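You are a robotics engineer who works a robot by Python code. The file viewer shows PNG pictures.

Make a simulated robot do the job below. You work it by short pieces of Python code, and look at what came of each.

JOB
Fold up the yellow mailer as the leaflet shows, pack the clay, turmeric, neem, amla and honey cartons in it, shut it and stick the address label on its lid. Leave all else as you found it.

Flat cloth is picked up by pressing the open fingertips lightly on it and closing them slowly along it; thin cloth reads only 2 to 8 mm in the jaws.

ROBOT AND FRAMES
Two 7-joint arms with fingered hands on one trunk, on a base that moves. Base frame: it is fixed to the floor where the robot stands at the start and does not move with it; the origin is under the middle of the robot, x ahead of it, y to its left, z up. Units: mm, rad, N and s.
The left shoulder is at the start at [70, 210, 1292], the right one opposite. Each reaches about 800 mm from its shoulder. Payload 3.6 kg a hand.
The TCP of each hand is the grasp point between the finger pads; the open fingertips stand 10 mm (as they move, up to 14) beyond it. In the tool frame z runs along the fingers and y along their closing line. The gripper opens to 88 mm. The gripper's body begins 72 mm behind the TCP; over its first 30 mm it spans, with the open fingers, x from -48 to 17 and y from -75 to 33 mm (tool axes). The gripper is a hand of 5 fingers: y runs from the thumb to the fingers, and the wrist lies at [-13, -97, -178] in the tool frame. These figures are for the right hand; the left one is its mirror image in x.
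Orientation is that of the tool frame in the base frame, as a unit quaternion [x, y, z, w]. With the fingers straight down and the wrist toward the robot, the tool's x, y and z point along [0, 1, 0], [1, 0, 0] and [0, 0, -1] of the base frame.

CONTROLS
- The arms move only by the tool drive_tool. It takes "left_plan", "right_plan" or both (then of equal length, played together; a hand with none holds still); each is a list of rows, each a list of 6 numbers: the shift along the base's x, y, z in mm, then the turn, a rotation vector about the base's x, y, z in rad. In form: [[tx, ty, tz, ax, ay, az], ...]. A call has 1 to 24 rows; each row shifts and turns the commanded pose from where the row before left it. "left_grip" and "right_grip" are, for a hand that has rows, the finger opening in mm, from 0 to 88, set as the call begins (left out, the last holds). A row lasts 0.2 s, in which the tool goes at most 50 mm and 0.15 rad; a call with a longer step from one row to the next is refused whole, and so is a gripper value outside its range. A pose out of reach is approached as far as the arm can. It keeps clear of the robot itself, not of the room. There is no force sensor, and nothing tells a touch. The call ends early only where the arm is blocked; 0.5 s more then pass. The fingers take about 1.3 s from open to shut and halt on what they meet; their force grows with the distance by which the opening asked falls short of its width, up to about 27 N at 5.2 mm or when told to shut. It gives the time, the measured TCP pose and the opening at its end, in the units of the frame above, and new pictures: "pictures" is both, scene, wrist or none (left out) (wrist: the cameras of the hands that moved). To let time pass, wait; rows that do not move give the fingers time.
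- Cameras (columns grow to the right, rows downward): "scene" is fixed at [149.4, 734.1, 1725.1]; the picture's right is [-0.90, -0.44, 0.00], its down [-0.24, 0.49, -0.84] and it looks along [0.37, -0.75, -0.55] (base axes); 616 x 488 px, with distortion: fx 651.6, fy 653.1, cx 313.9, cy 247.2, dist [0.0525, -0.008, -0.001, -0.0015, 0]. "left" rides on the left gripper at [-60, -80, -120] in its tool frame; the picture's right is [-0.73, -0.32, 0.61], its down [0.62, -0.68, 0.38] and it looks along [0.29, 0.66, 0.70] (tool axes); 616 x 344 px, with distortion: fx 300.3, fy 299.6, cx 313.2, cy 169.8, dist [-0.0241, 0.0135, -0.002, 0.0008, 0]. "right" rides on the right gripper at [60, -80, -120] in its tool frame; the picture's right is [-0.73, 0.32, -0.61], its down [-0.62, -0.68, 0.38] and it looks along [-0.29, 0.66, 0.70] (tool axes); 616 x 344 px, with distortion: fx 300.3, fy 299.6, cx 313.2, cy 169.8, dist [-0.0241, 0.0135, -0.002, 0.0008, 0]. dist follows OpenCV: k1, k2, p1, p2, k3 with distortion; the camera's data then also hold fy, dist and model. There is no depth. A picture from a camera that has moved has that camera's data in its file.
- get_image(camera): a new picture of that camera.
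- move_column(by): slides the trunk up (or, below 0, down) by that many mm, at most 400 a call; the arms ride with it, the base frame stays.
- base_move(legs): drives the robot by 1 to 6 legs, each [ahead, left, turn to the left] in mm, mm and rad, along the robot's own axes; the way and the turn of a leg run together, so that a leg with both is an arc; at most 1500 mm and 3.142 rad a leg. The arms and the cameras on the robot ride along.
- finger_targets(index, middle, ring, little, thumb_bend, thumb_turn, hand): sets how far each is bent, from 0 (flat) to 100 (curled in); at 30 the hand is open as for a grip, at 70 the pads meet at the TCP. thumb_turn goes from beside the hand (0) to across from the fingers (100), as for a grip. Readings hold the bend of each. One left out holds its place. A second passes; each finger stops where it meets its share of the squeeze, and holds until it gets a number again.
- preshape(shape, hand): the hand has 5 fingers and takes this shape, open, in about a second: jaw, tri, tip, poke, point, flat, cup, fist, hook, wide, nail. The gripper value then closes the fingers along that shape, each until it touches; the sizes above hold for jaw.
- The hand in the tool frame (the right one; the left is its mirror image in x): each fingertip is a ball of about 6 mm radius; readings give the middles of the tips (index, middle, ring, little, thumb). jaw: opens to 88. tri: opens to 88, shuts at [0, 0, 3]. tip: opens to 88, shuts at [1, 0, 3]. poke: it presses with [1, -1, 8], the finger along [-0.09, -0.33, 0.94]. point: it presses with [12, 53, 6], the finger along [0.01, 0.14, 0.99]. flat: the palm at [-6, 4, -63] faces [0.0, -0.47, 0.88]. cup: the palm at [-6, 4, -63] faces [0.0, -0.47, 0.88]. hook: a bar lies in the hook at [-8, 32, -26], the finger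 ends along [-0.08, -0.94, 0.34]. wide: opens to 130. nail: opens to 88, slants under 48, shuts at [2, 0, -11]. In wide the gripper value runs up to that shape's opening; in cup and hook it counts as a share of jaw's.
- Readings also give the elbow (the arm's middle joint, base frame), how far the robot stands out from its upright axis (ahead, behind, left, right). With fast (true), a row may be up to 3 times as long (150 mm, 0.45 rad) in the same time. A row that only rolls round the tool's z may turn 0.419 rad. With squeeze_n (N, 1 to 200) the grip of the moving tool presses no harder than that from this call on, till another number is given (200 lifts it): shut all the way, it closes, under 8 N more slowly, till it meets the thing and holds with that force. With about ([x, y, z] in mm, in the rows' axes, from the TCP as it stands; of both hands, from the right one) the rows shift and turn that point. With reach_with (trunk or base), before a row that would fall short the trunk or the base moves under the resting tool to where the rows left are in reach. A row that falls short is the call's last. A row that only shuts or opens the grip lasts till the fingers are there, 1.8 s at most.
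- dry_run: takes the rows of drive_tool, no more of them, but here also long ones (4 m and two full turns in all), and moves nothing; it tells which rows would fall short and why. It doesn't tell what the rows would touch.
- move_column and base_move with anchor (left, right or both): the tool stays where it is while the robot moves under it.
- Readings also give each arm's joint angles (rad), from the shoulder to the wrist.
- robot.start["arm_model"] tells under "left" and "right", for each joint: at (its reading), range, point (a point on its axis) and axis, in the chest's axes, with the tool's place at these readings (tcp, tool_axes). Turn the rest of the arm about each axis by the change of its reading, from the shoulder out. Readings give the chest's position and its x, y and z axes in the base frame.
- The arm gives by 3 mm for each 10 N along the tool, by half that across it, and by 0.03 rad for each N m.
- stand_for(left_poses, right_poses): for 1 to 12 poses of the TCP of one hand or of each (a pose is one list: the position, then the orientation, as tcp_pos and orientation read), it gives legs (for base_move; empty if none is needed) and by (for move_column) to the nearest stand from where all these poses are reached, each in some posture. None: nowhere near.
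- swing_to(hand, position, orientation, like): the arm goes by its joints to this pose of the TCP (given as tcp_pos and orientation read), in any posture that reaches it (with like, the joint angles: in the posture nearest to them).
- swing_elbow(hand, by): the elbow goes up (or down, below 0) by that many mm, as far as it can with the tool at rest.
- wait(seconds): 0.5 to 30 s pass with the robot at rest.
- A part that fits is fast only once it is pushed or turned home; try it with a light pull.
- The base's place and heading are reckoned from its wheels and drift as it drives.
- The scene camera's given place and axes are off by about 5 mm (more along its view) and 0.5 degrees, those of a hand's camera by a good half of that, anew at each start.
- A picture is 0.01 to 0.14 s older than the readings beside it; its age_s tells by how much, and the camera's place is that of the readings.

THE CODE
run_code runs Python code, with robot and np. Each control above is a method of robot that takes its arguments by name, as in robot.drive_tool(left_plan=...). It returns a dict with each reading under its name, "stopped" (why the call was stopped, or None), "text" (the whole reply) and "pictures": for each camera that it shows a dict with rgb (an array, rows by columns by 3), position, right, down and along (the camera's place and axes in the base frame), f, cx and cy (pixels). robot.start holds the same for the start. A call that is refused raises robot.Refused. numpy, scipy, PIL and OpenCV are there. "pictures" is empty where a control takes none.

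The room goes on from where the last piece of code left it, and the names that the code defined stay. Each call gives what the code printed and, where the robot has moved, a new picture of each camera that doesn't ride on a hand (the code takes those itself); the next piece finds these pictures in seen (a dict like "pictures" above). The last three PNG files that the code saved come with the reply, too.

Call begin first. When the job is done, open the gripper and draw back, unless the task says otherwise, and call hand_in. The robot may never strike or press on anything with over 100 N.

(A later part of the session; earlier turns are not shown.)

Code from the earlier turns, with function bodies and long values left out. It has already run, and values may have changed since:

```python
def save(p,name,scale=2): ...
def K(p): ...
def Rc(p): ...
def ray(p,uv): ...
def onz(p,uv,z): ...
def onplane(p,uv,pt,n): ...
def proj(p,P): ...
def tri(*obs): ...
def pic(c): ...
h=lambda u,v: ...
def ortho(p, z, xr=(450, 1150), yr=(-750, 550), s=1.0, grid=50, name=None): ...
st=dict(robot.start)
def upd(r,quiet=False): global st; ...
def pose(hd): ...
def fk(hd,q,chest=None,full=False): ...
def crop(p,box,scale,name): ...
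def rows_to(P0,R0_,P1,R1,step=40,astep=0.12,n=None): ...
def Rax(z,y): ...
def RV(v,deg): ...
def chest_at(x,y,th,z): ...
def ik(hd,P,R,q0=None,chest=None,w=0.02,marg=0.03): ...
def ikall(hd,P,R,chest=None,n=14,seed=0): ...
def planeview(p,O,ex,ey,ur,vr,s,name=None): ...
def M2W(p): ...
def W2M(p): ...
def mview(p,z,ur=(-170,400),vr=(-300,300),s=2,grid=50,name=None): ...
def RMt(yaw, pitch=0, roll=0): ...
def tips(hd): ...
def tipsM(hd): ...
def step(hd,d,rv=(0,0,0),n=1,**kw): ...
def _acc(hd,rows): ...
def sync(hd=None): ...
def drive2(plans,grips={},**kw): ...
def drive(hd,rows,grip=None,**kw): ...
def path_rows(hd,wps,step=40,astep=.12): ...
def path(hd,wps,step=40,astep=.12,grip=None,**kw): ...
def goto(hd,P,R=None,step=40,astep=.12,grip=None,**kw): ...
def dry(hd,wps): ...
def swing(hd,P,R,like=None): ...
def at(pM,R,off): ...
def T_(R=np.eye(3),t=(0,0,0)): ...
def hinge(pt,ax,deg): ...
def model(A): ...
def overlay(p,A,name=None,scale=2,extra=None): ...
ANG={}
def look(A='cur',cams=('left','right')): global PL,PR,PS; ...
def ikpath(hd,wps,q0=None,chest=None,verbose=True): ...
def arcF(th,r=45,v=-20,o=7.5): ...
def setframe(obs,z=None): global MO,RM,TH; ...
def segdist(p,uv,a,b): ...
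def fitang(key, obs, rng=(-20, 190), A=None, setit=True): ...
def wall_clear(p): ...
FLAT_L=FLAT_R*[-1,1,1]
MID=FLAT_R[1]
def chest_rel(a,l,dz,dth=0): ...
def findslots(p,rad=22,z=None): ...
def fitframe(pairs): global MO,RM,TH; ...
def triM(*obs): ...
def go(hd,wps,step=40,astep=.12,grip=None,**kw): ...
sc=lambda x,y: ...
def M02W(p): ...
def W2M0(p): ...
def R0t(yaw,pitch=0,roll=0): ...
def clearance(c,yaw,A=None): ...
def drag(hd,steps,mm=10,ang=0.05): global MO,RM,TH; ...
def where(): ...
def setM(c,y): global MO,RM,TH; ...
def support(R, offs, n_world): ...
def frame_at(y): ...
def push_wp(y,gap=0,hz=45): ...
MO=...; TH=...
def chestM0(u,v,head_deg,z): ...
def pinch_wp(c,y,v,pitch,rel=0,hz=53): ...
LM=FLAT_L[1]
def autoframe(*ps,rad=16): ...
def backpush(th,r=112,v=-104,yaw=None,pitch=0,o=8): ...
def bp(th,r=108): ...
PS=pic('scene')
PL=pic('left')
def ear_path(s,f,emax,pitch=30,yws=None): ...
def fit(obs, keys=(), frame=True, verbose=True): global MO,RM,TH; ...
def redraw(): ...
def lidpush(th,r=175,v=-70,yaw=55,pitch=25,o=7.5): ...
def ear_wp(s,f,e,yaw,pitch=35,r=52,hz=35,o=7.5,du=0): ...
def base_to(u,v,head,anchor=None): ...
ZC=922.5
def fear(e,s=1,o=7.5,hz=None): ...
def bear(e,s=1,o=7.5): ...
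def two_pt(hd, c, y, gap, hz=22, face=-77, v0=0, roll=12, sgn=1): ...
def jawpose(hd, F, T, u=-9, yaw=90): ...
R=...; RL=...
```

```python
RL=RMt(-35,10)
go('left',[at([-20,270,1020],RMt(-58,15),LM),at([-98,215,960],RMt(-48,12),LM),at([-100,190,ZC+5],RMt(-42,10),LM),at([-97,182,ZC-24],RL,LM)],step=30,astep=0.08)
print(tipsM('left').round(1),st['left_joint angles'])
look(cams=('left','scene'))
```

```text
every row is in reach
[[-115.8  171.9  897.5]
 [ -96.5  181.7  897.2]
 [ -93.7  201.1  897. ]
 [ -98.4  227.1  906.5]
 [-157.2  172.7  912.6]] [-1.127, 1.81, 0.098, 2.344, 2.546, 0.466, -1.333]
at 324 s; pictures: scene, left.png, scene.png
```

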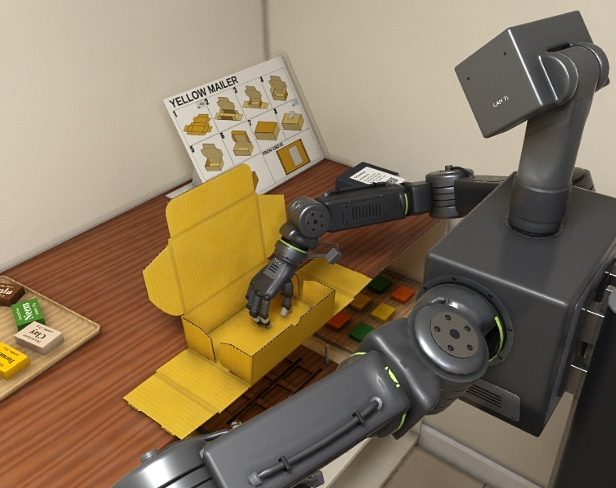

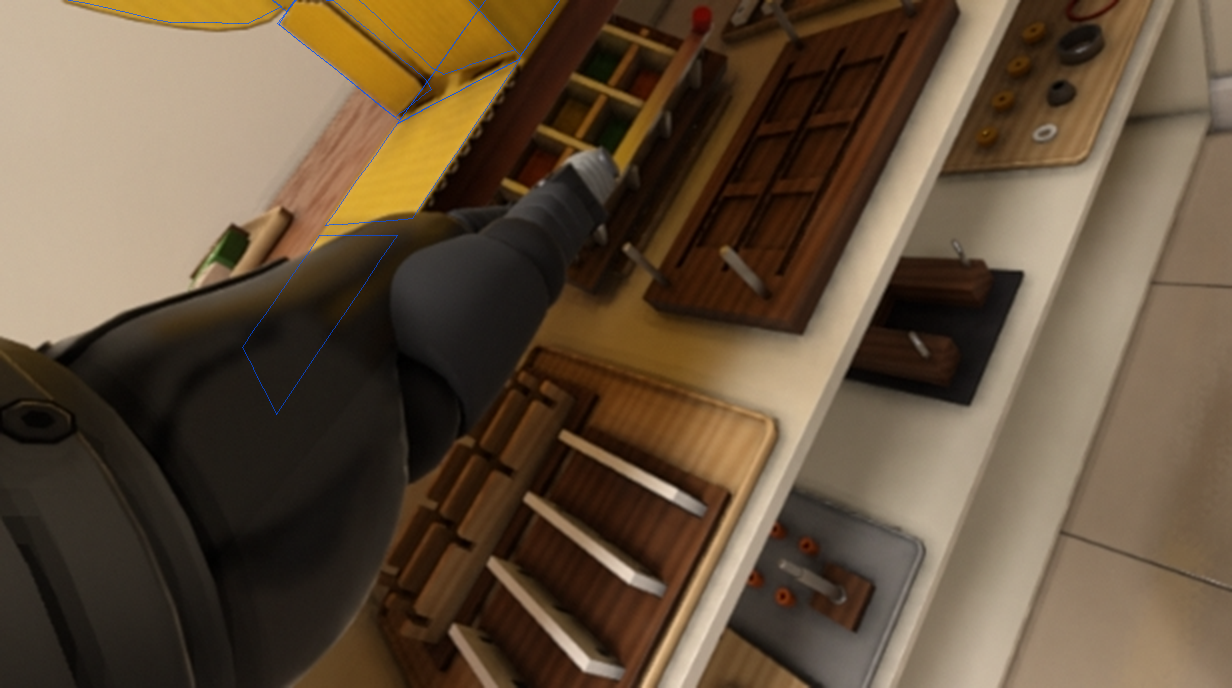

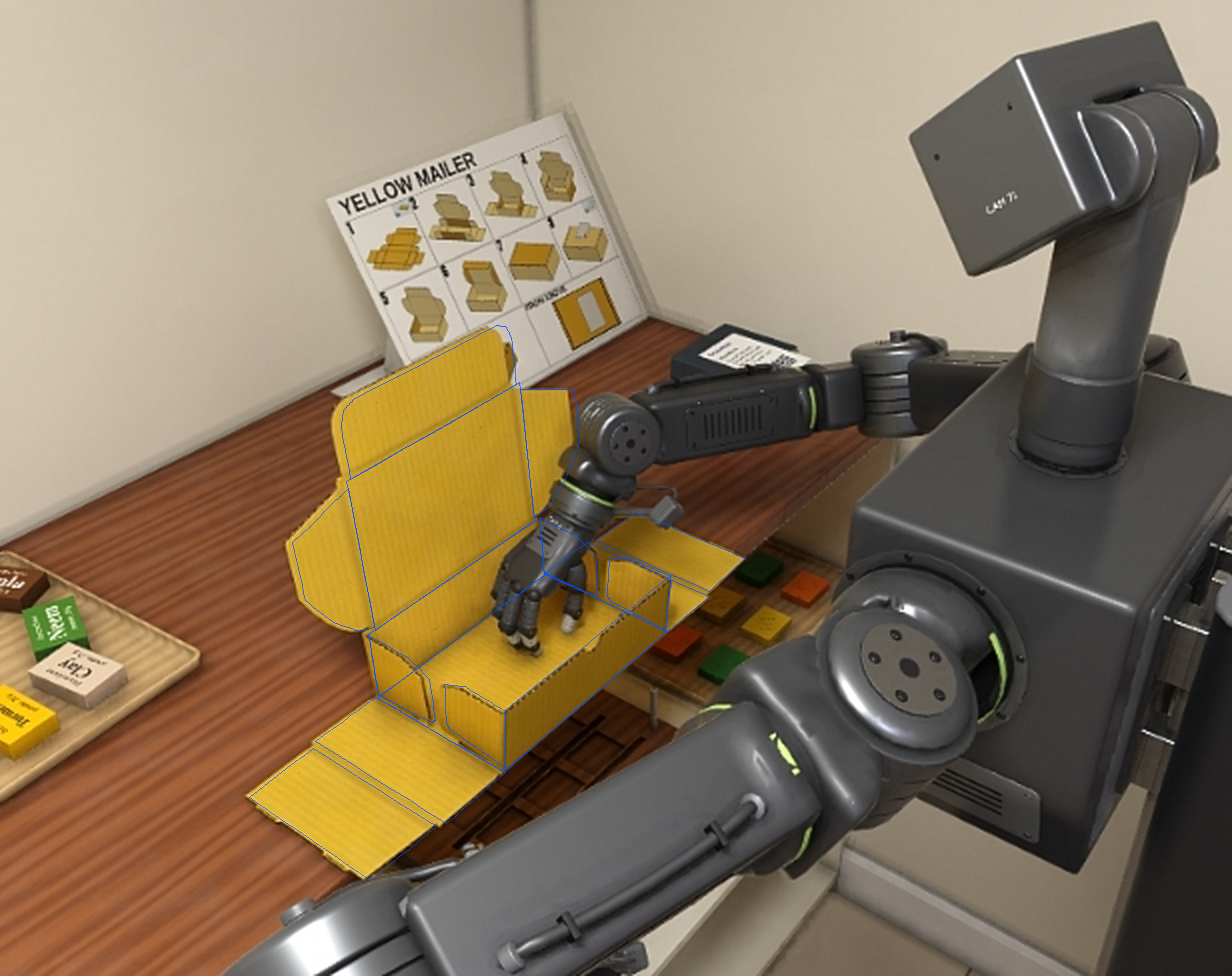

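```python
RL=RMt(-35,10)
print(W2M(pose('right')[0]).round(1))
go('left',[at([-67.5,182,ZC-22],RL,LM)],step=10)
print(tipsM('left').round(1))
go('left',[at([-67.5,182,ZC+2],RL,LM),at([-64,182,ZC+13],RL,LM)],step=6)
print(tipsM('left').round(1),st['left_joint angles'],W2M(pose('right')[0]).round(1))
look(cams=('left','right','scene'))
```

```text
[ -0.3 -36.8 932.7]
every row is in reach
[[ -86.3  173.1  899.6]
 [ -67.1  183.   899.2]
 [ -64.3  202.4  899. ]
 [ -68.9  228.4  908.4]
 [-127.7  174.   914.8]]
every row is in reach
[[ -82.2  173.8  933.8]
 [ -63.9  182.8  931.5]
 [ -61.   203.2  931.3]
 [ -64.8  229.1  942.7]
 [-123.5  174.6  949.1]] [-0.869, 1.998, -0.059, 2.365, 2.564, 0.454, -1.133] [  0.2 -36.5 931. ]
at 327 s; pictures: scene, left.png, right.png, scene.png
```

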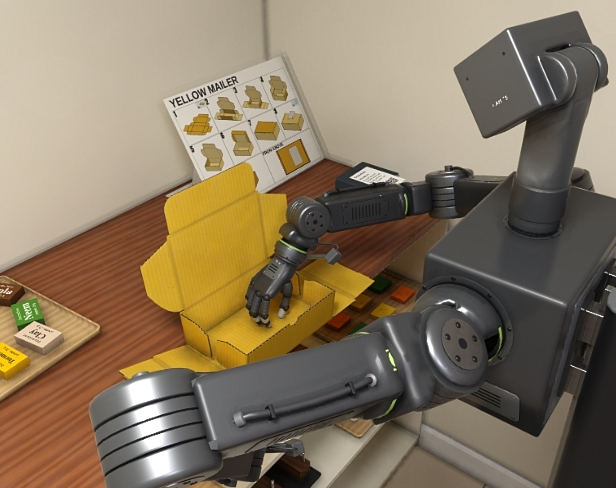

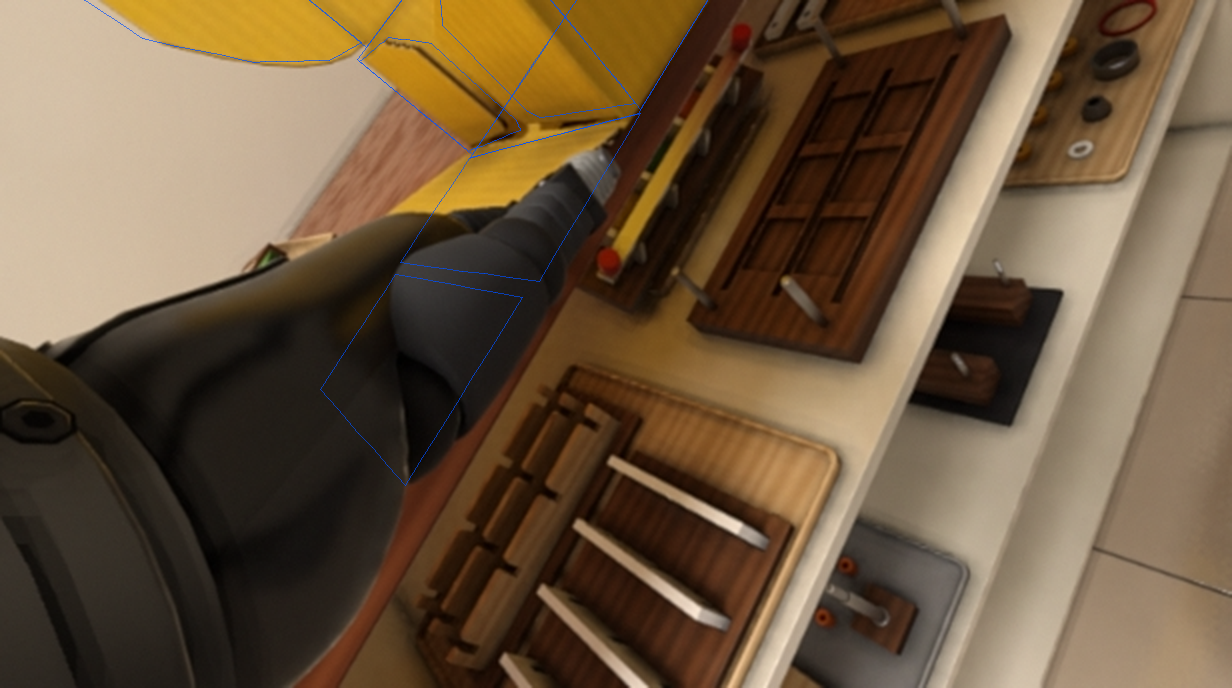

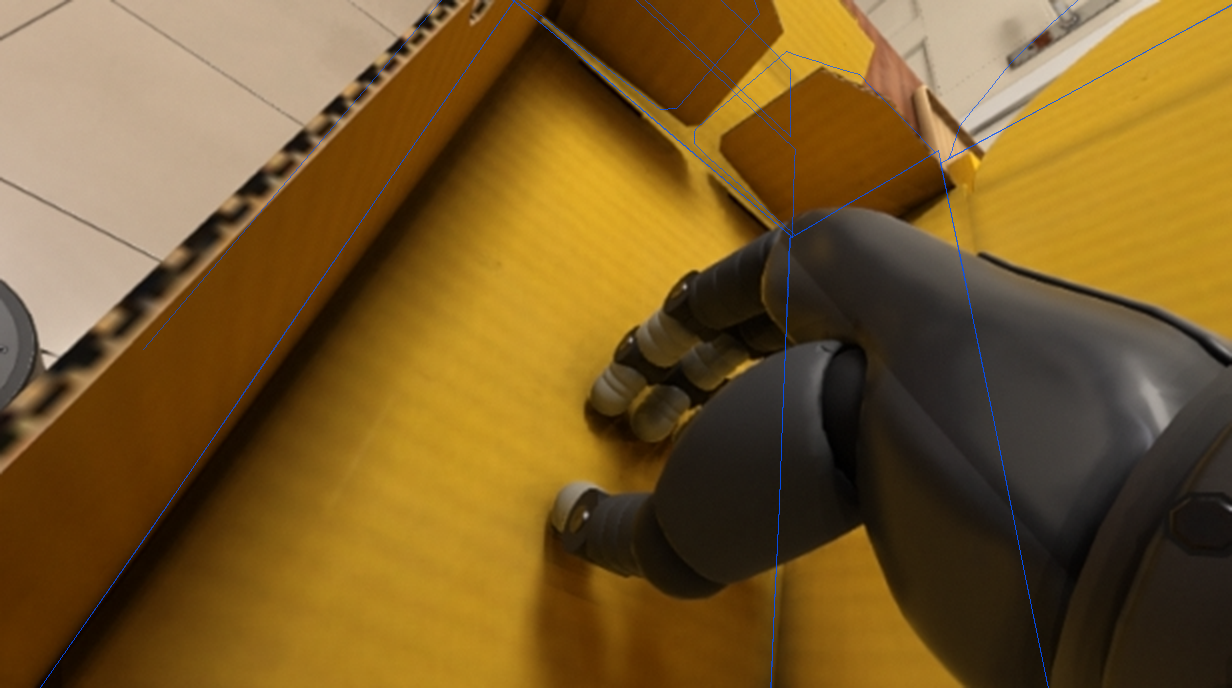

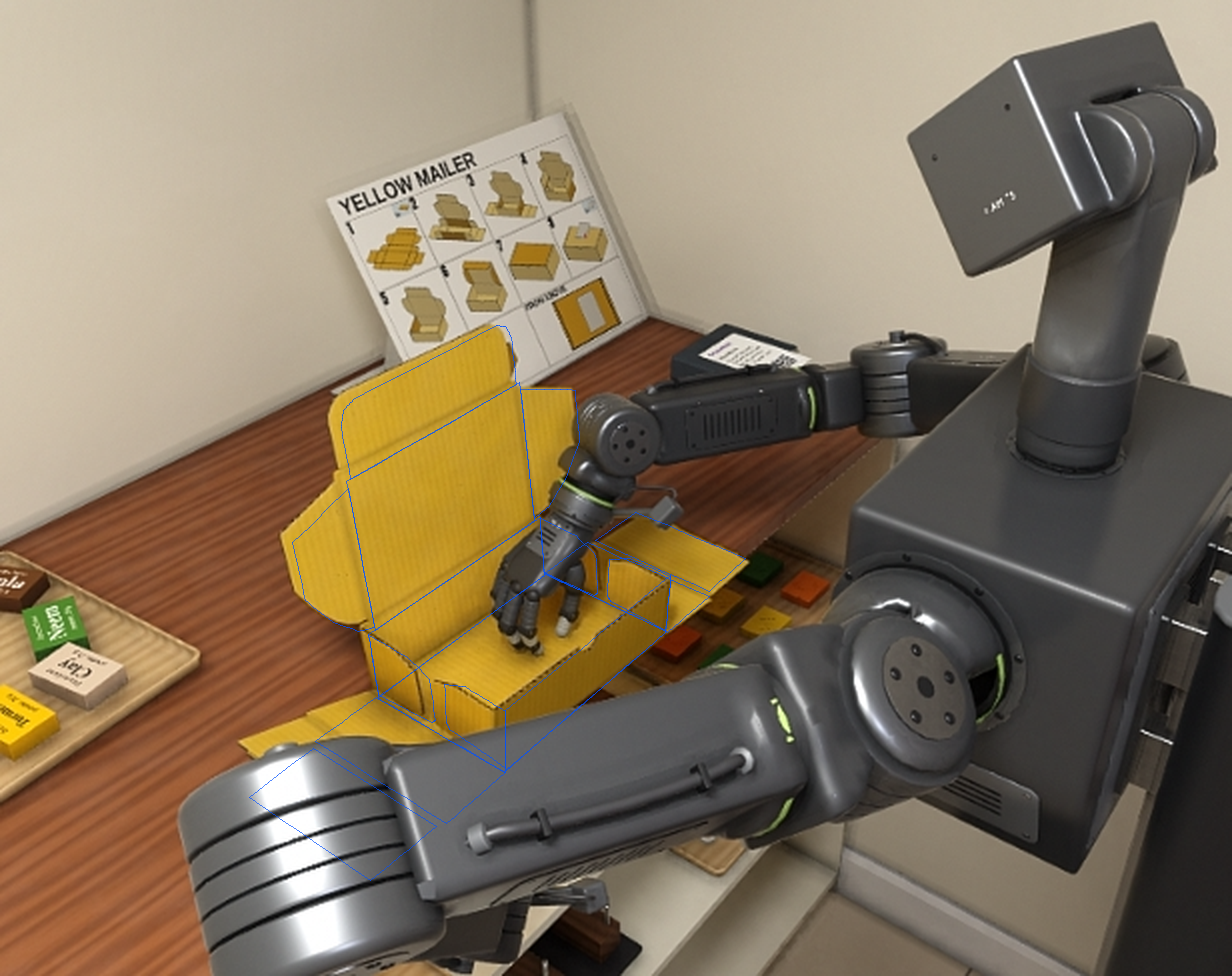

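```python
crop(PS,(170,240,390,390),6,'c1.png')
old=(MO.copy(),TH)
fit([(PS,(748,563),('IR',2)),(PS,(642,517),('IR',1)),(PS,(497,707),('F',3)),(PS,(669,579),('F',2)),(PS,(368,628),('B',3))])
ANG['SL']=16;overlay(PS,ANG,'scene.png');overlay(PR,ANG,'right.png')
print(tipsM('left').round(1))
```

```text
res [1.7 3.9 2.  1.3 3.1] {}
centre M0 [-46.   42.6] yaw -7.2
[[ -90.8  169.7  933.8]
 [ -72.8  179.4  931.5]
 [ -70.8  199.9  931.3]
 [ -75.5  225.6  942.7]
 [-132.1  169.   949.1]]
at 327 s; pictures: c1.png, scene.png, right.png
```

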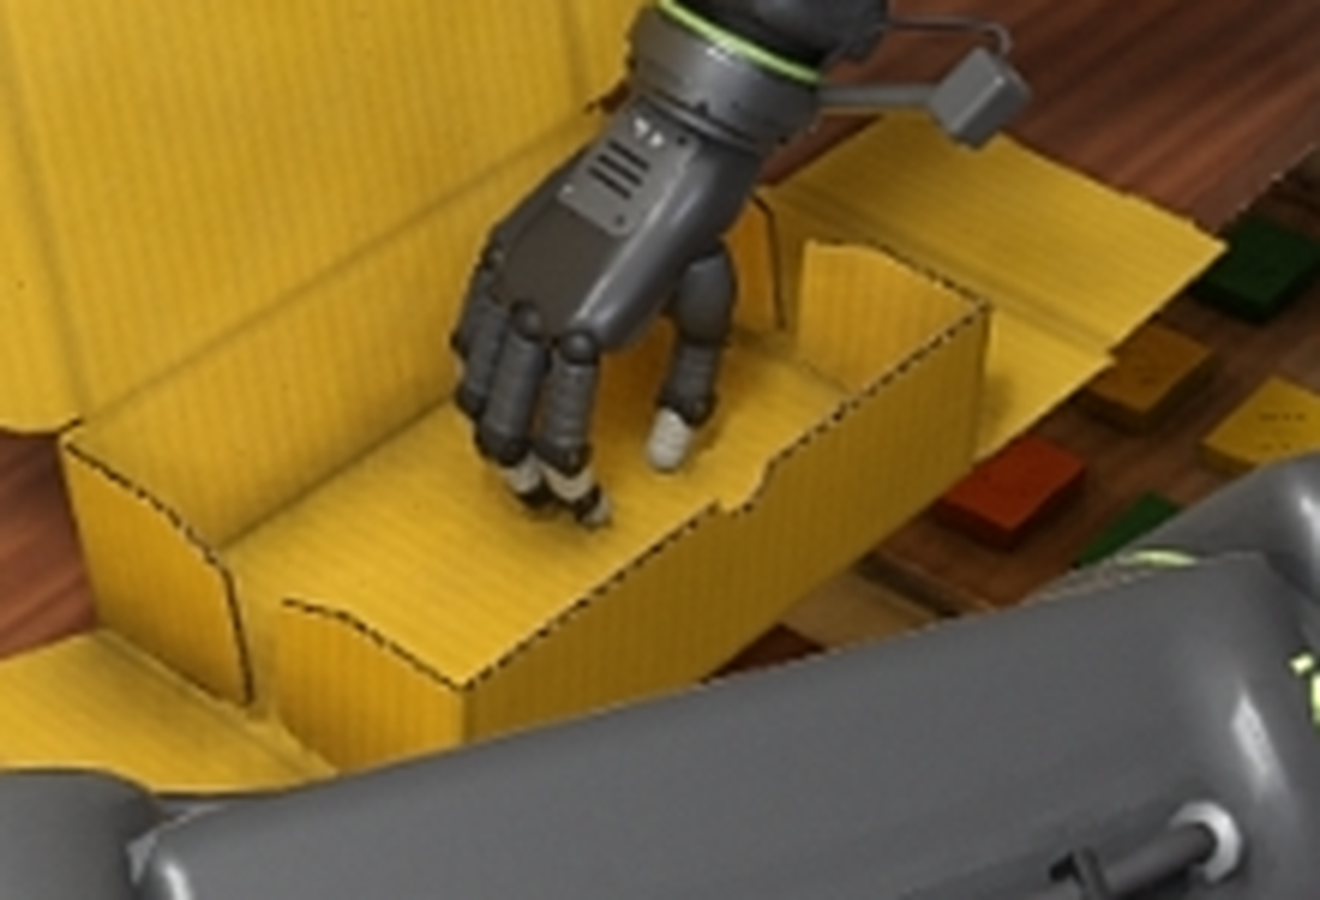

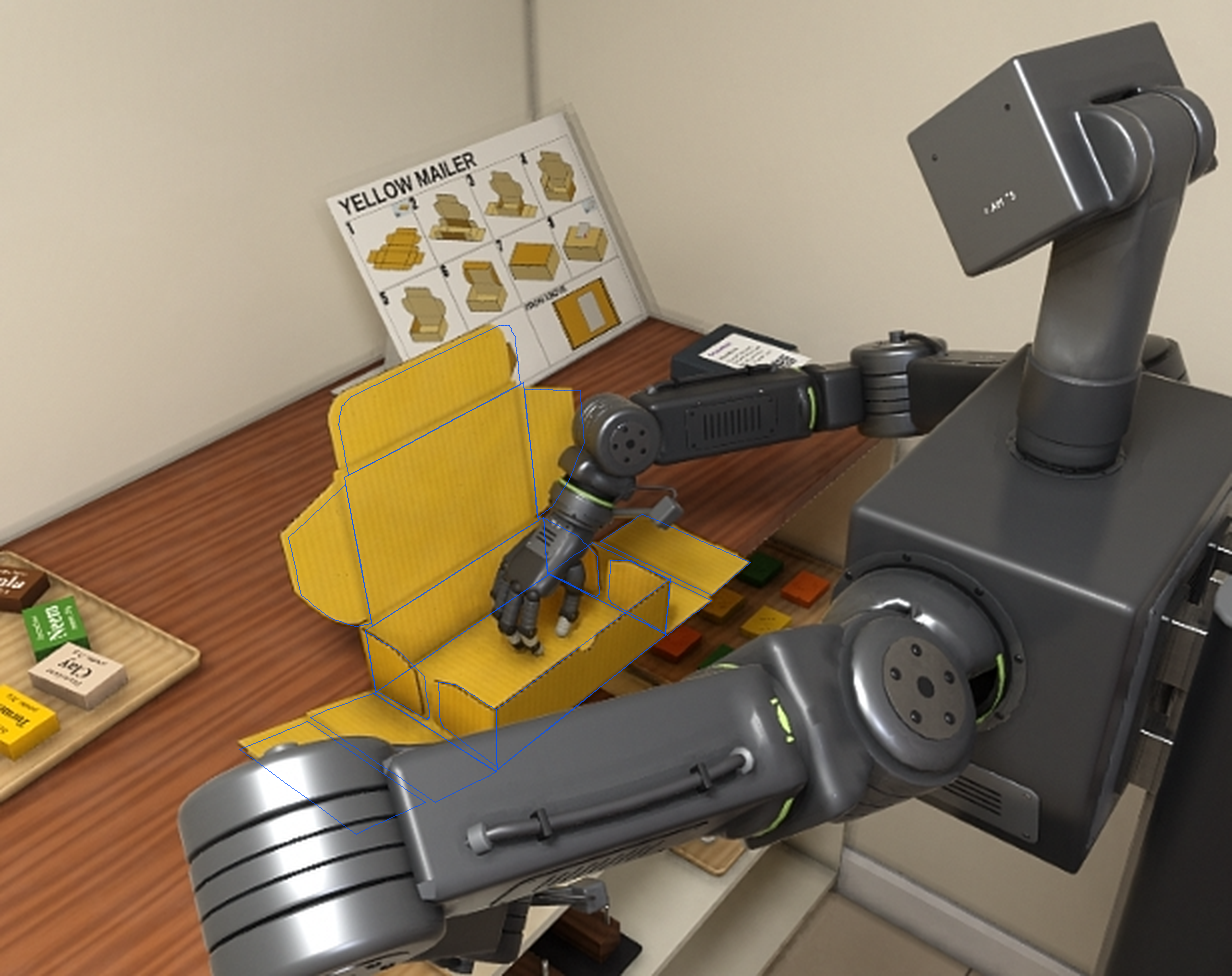

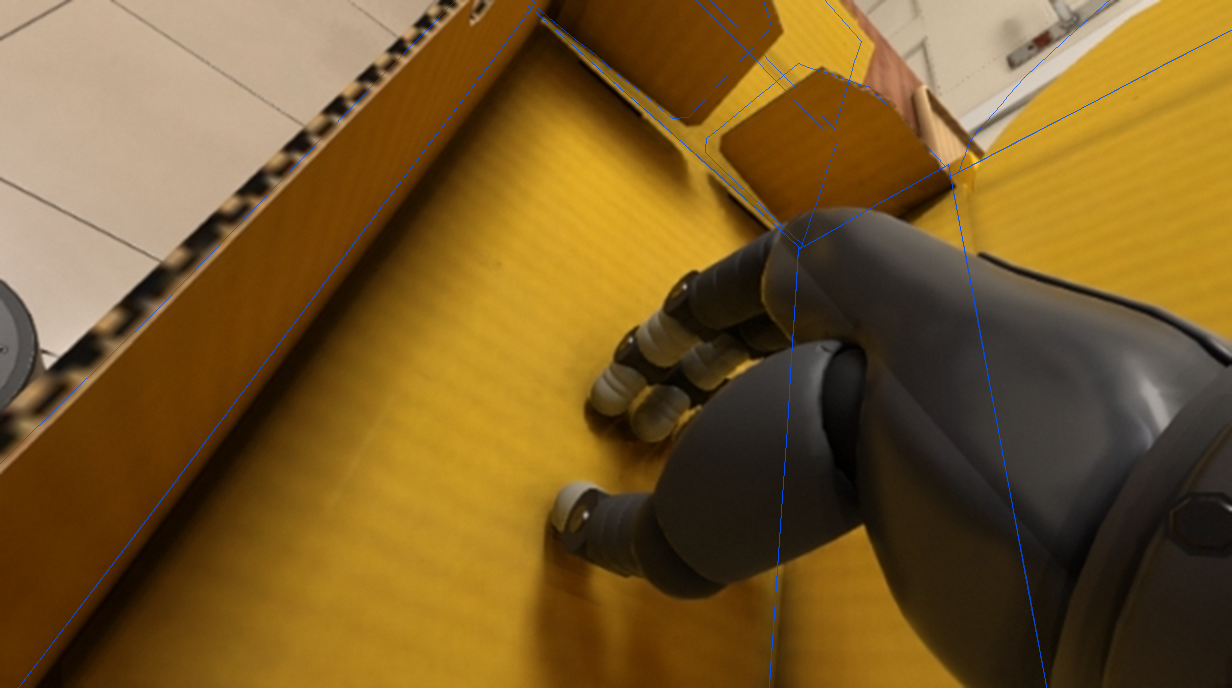

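```python
step('right',[0,0,-1.5],n=3,grip=62)
print(W2M(pose('right')[0]).round(1),tipsM('right').round(1))
def sidearc(th,r,u,yaw,pitch,hd='left',o=7.5):
    s=1 if hd=='left' else -1;t=np.radians(th)
    return at([u,s*(118+r*np.cos(t)+o*np.sin(t)),ZC+r*np.sin(t)-o*np.cos(t)],RMt(-s*yaw,pitch),LM if s>0 else MID)
go('left',[sidearc(18,64,-70,34,22),sidearc(25,64,-64,38,26)],step=6,astep=.06)
print(tipsM('left').round(1),st['left_joint angles'])
ANG['SL']=25
look(cams=('left','right','scene'))
```

```text
right off cmd by (M) [0.8 1.3 5.2] 0.005
[  0.2 -34.4 931.2] [[ -2.9 -17.7 928.5]
 [ 13.5  -8.1 929.7]
 [ 28.   -0.6 931.7]
 [ 41.7  -2.2 941.3]
 [ -1.8 -34.9 934. ]]
every row is in reach
[[ -83.2  171.2  940.3]
 [ -66.   180.9  937.4]
 [ -60.7  199.7  938.9]
 [ -64.6  226.6  944.4]
 [-126.8  175.9  945. ]] [-1.162, 1.895, 0.119, 2.168, 1.723, 0.555, -0.532]
at 330 s; pictures: scene, left.png, right.png, scene.png
```

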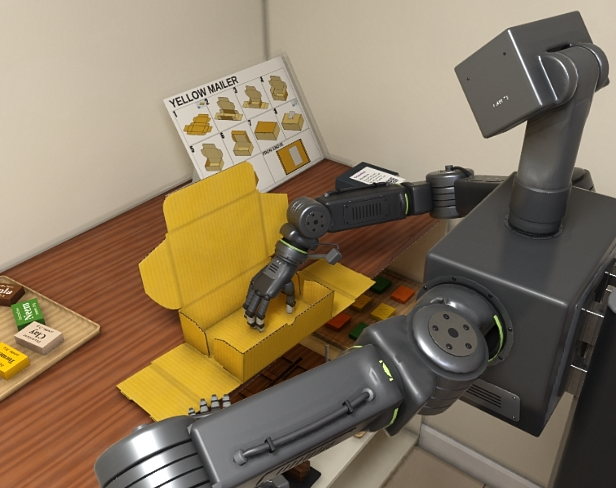

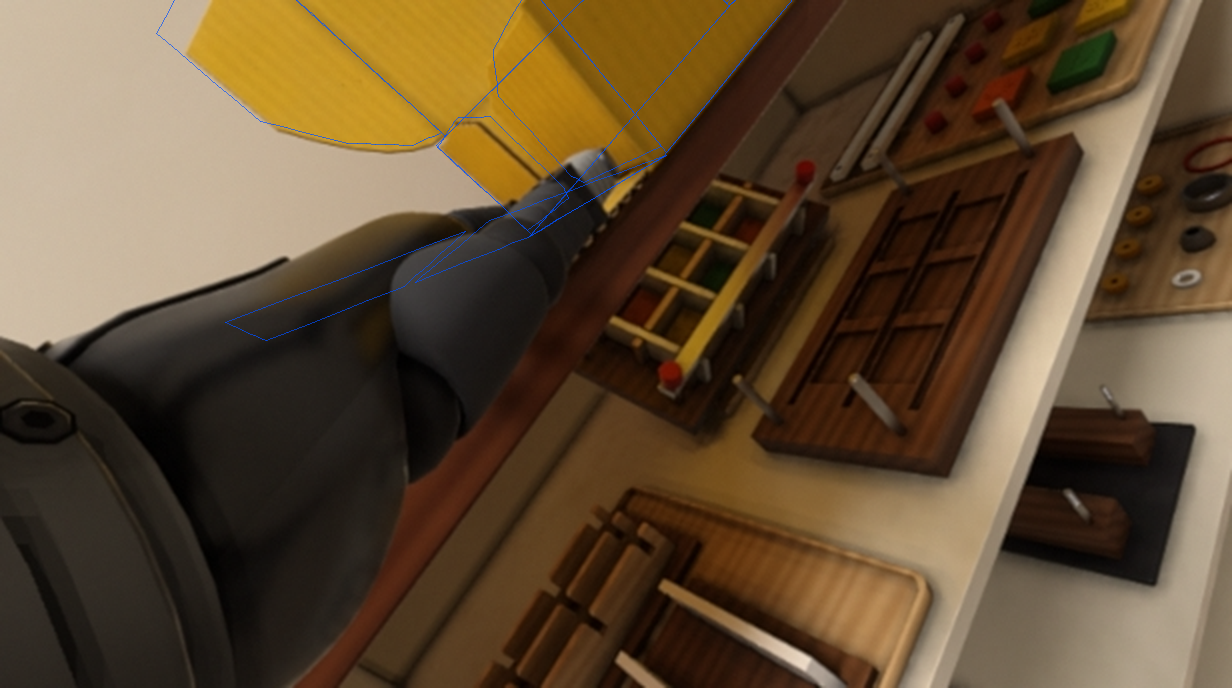

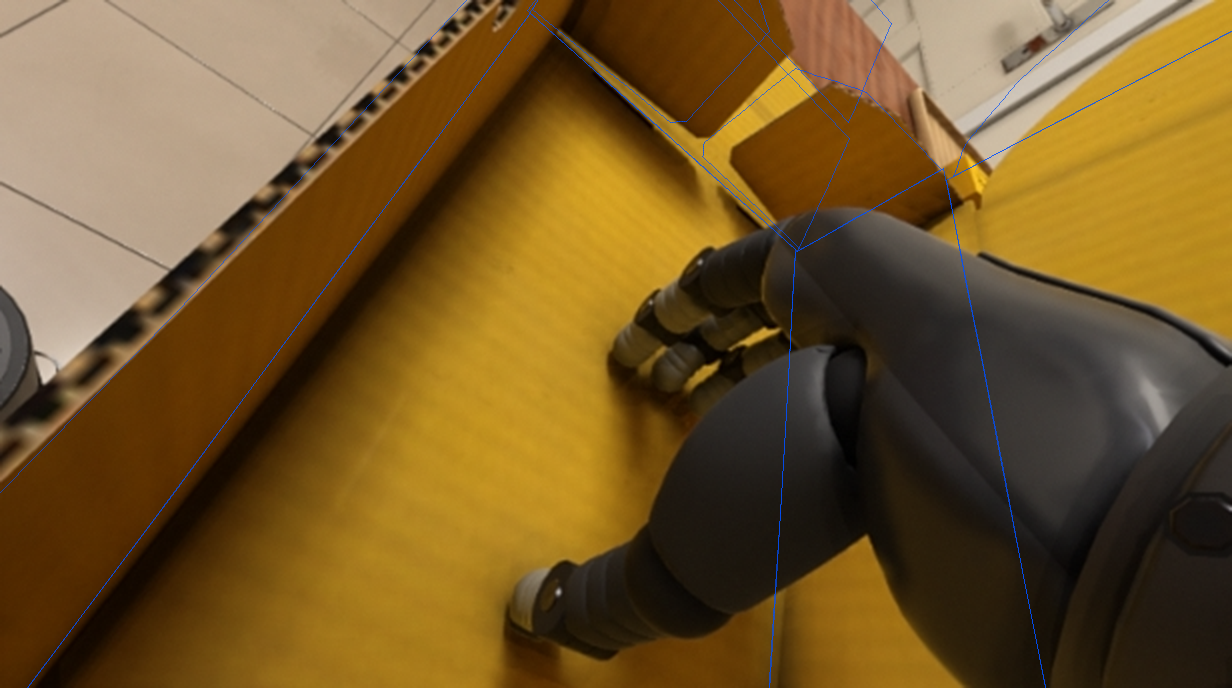

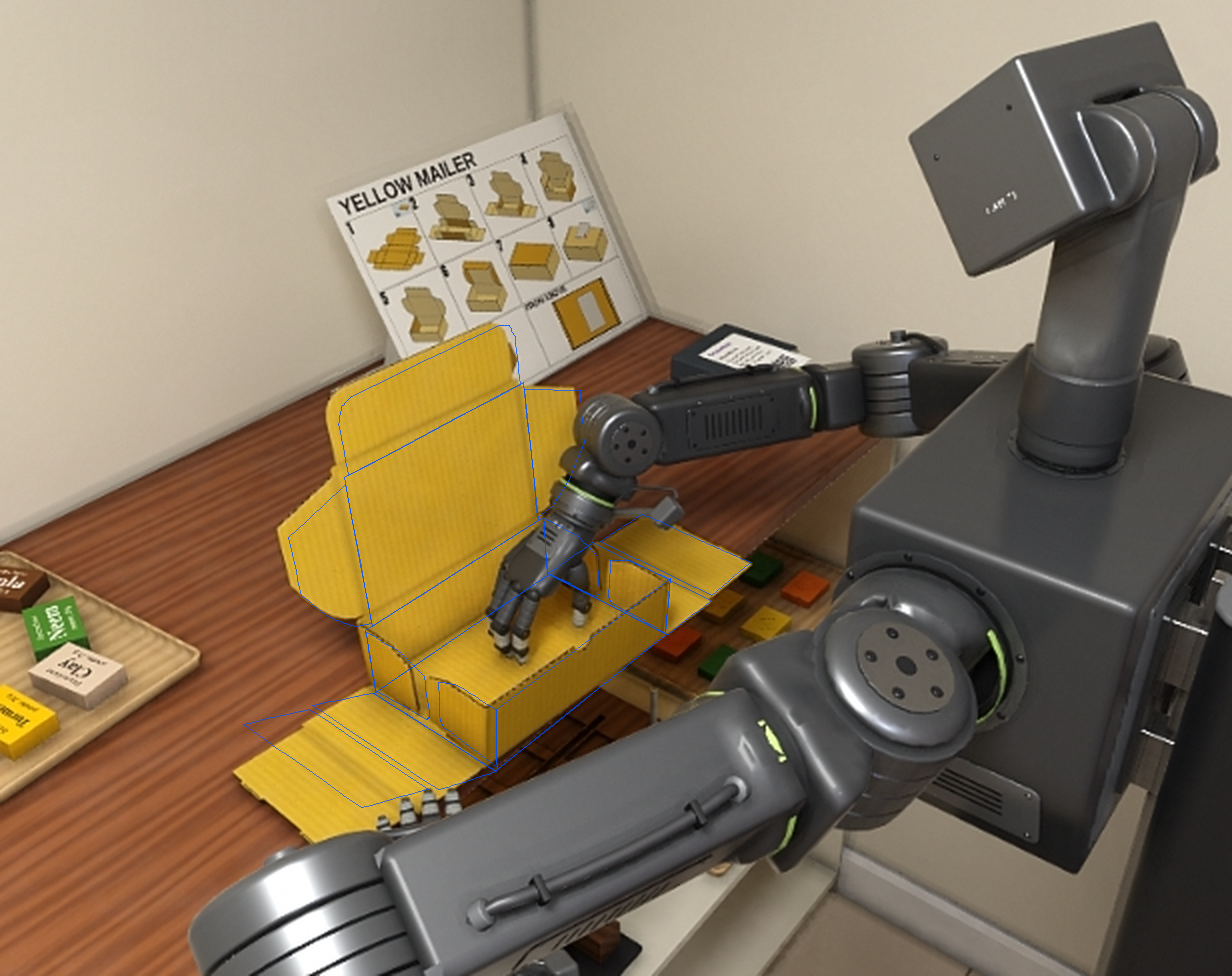

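```python
ANG['SL']=0
go('left',[at([-75,200,975],RMt(-48,20),LM),at([-50,215,1020],RMt(-60,12),LM),(M2W([-25,250,1075]),RMt(-65,5))],step=30,astep=.08)
go('right',[(M2W([0,-35,960]),RMt(80)),(M2W([-10,-50,1050]),RMt(76)),(M2W([-30,-240,1080]),RMt(65,5))],step=30)
upd(robot.preshape(shape='jaw',hand='left'));
print(st['left_joint angles'],st['right_joint angles'],st['chest position'])
look(cams=('left','right','scene'))
```

```text
every row is in reach
every row is in reach
[-0.553, 2.576, -0.08, 1.81, 0.469, 0.73, 1.201] [1.105, 1.276, -0.972, 2.053, 1.787, -1.073, -0.391] [161.6, 1.4, 1232.1]
at 339 s; pictures: scene, left.png, right.png, scene.png
```

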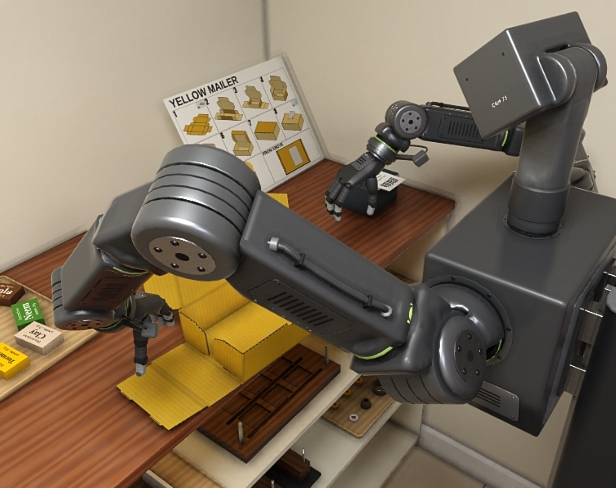

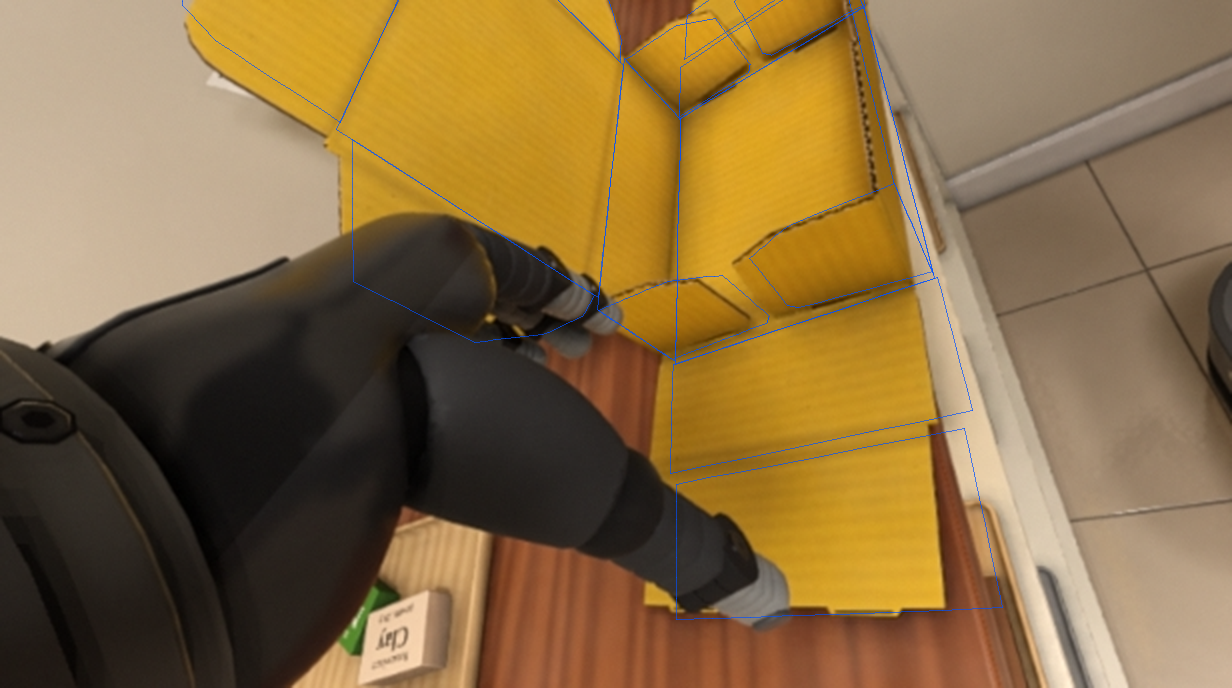

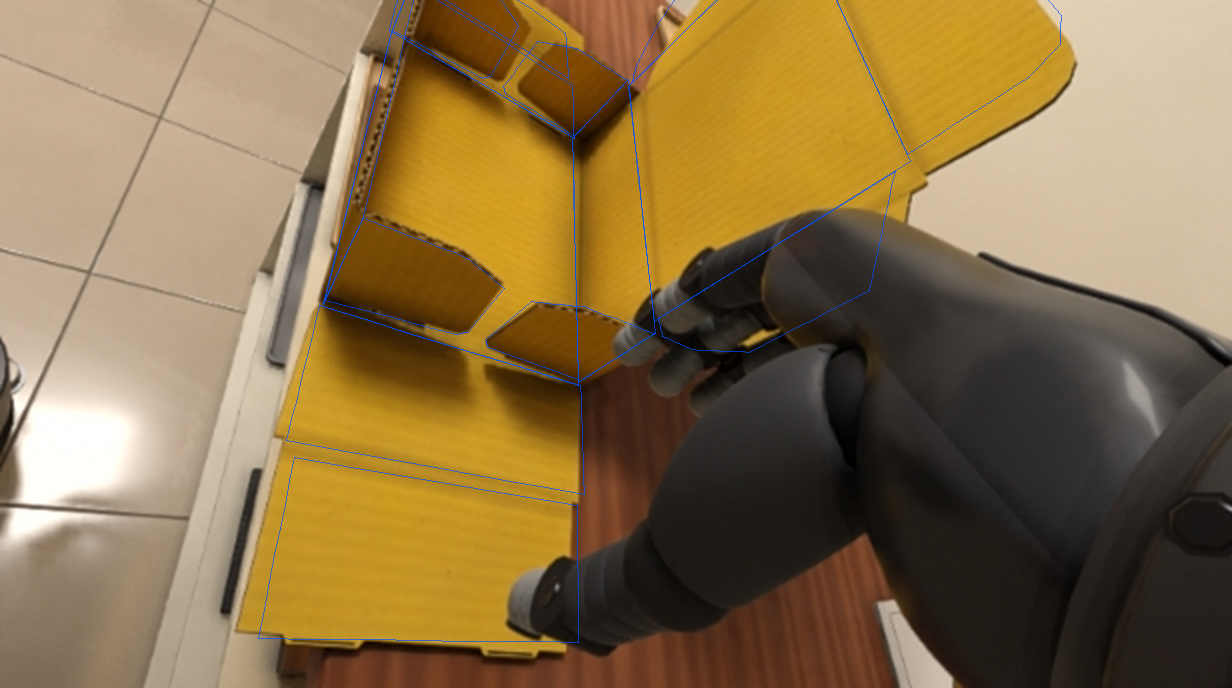

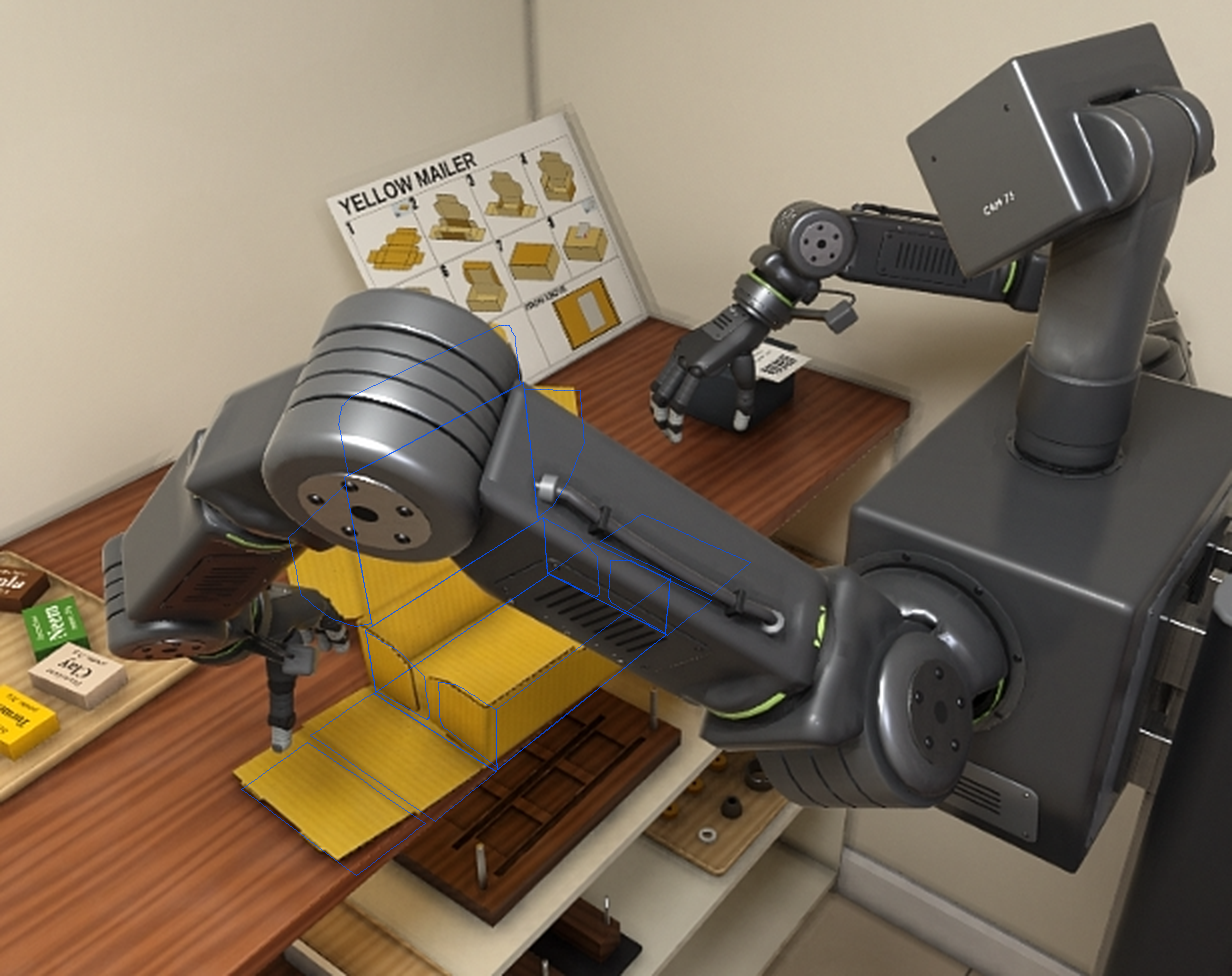

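```python
fit([(PL,(945,605),('IL',2)),(PL,(645,604),('IL',1)),(PL,(938,420),('SL',2)),(PL,(916,288),('SL',3)),(PL,(660,364),('SL',0)),(PR,(237,631),('IR',2)),(PR,(566,652),('IR',1)),(PR,(275,435),('SR',2)),(PR,(579,494),('SR',1))])
print(W2M(st['left_elbow']).round())
r=upd(robot.swing_elbow(hand='left',by=-380));sync('left');print(r['text'][:200]);print(st['left_joint angles'],W2M(st['left_elbow']).round(),W2M(pose('left')[0]).round())
look(cams=('left','right','scene'))
```

```text
res [3.1 2.9 0.8 0.7 1.9 0.2 0.4 1.3 4.7] {}
centre M0 [-40.9  40.2] yaw -9.9
[-301.  332. 1436.]
t: 341.0
left_tcp_pos: [684.9, 175.4, 1074.2]
left_orientation: [0.994, 0.099, 0.003, 0.044]
left_grip_width: 80.2
left_shape: jaw
left_bend: [32.0, 30.0, 30.0, 32.0, 34.0, 97.0]
left_fingertips: [[-5
[-1.11, 1.895, 1.038, 1.806, -0.899, 0.911, 2.244] [-361.  445. 1277.] [ -41.  249. 1074.]
at 342 s; pictures: scene, left.png, right.png, scene.png
```

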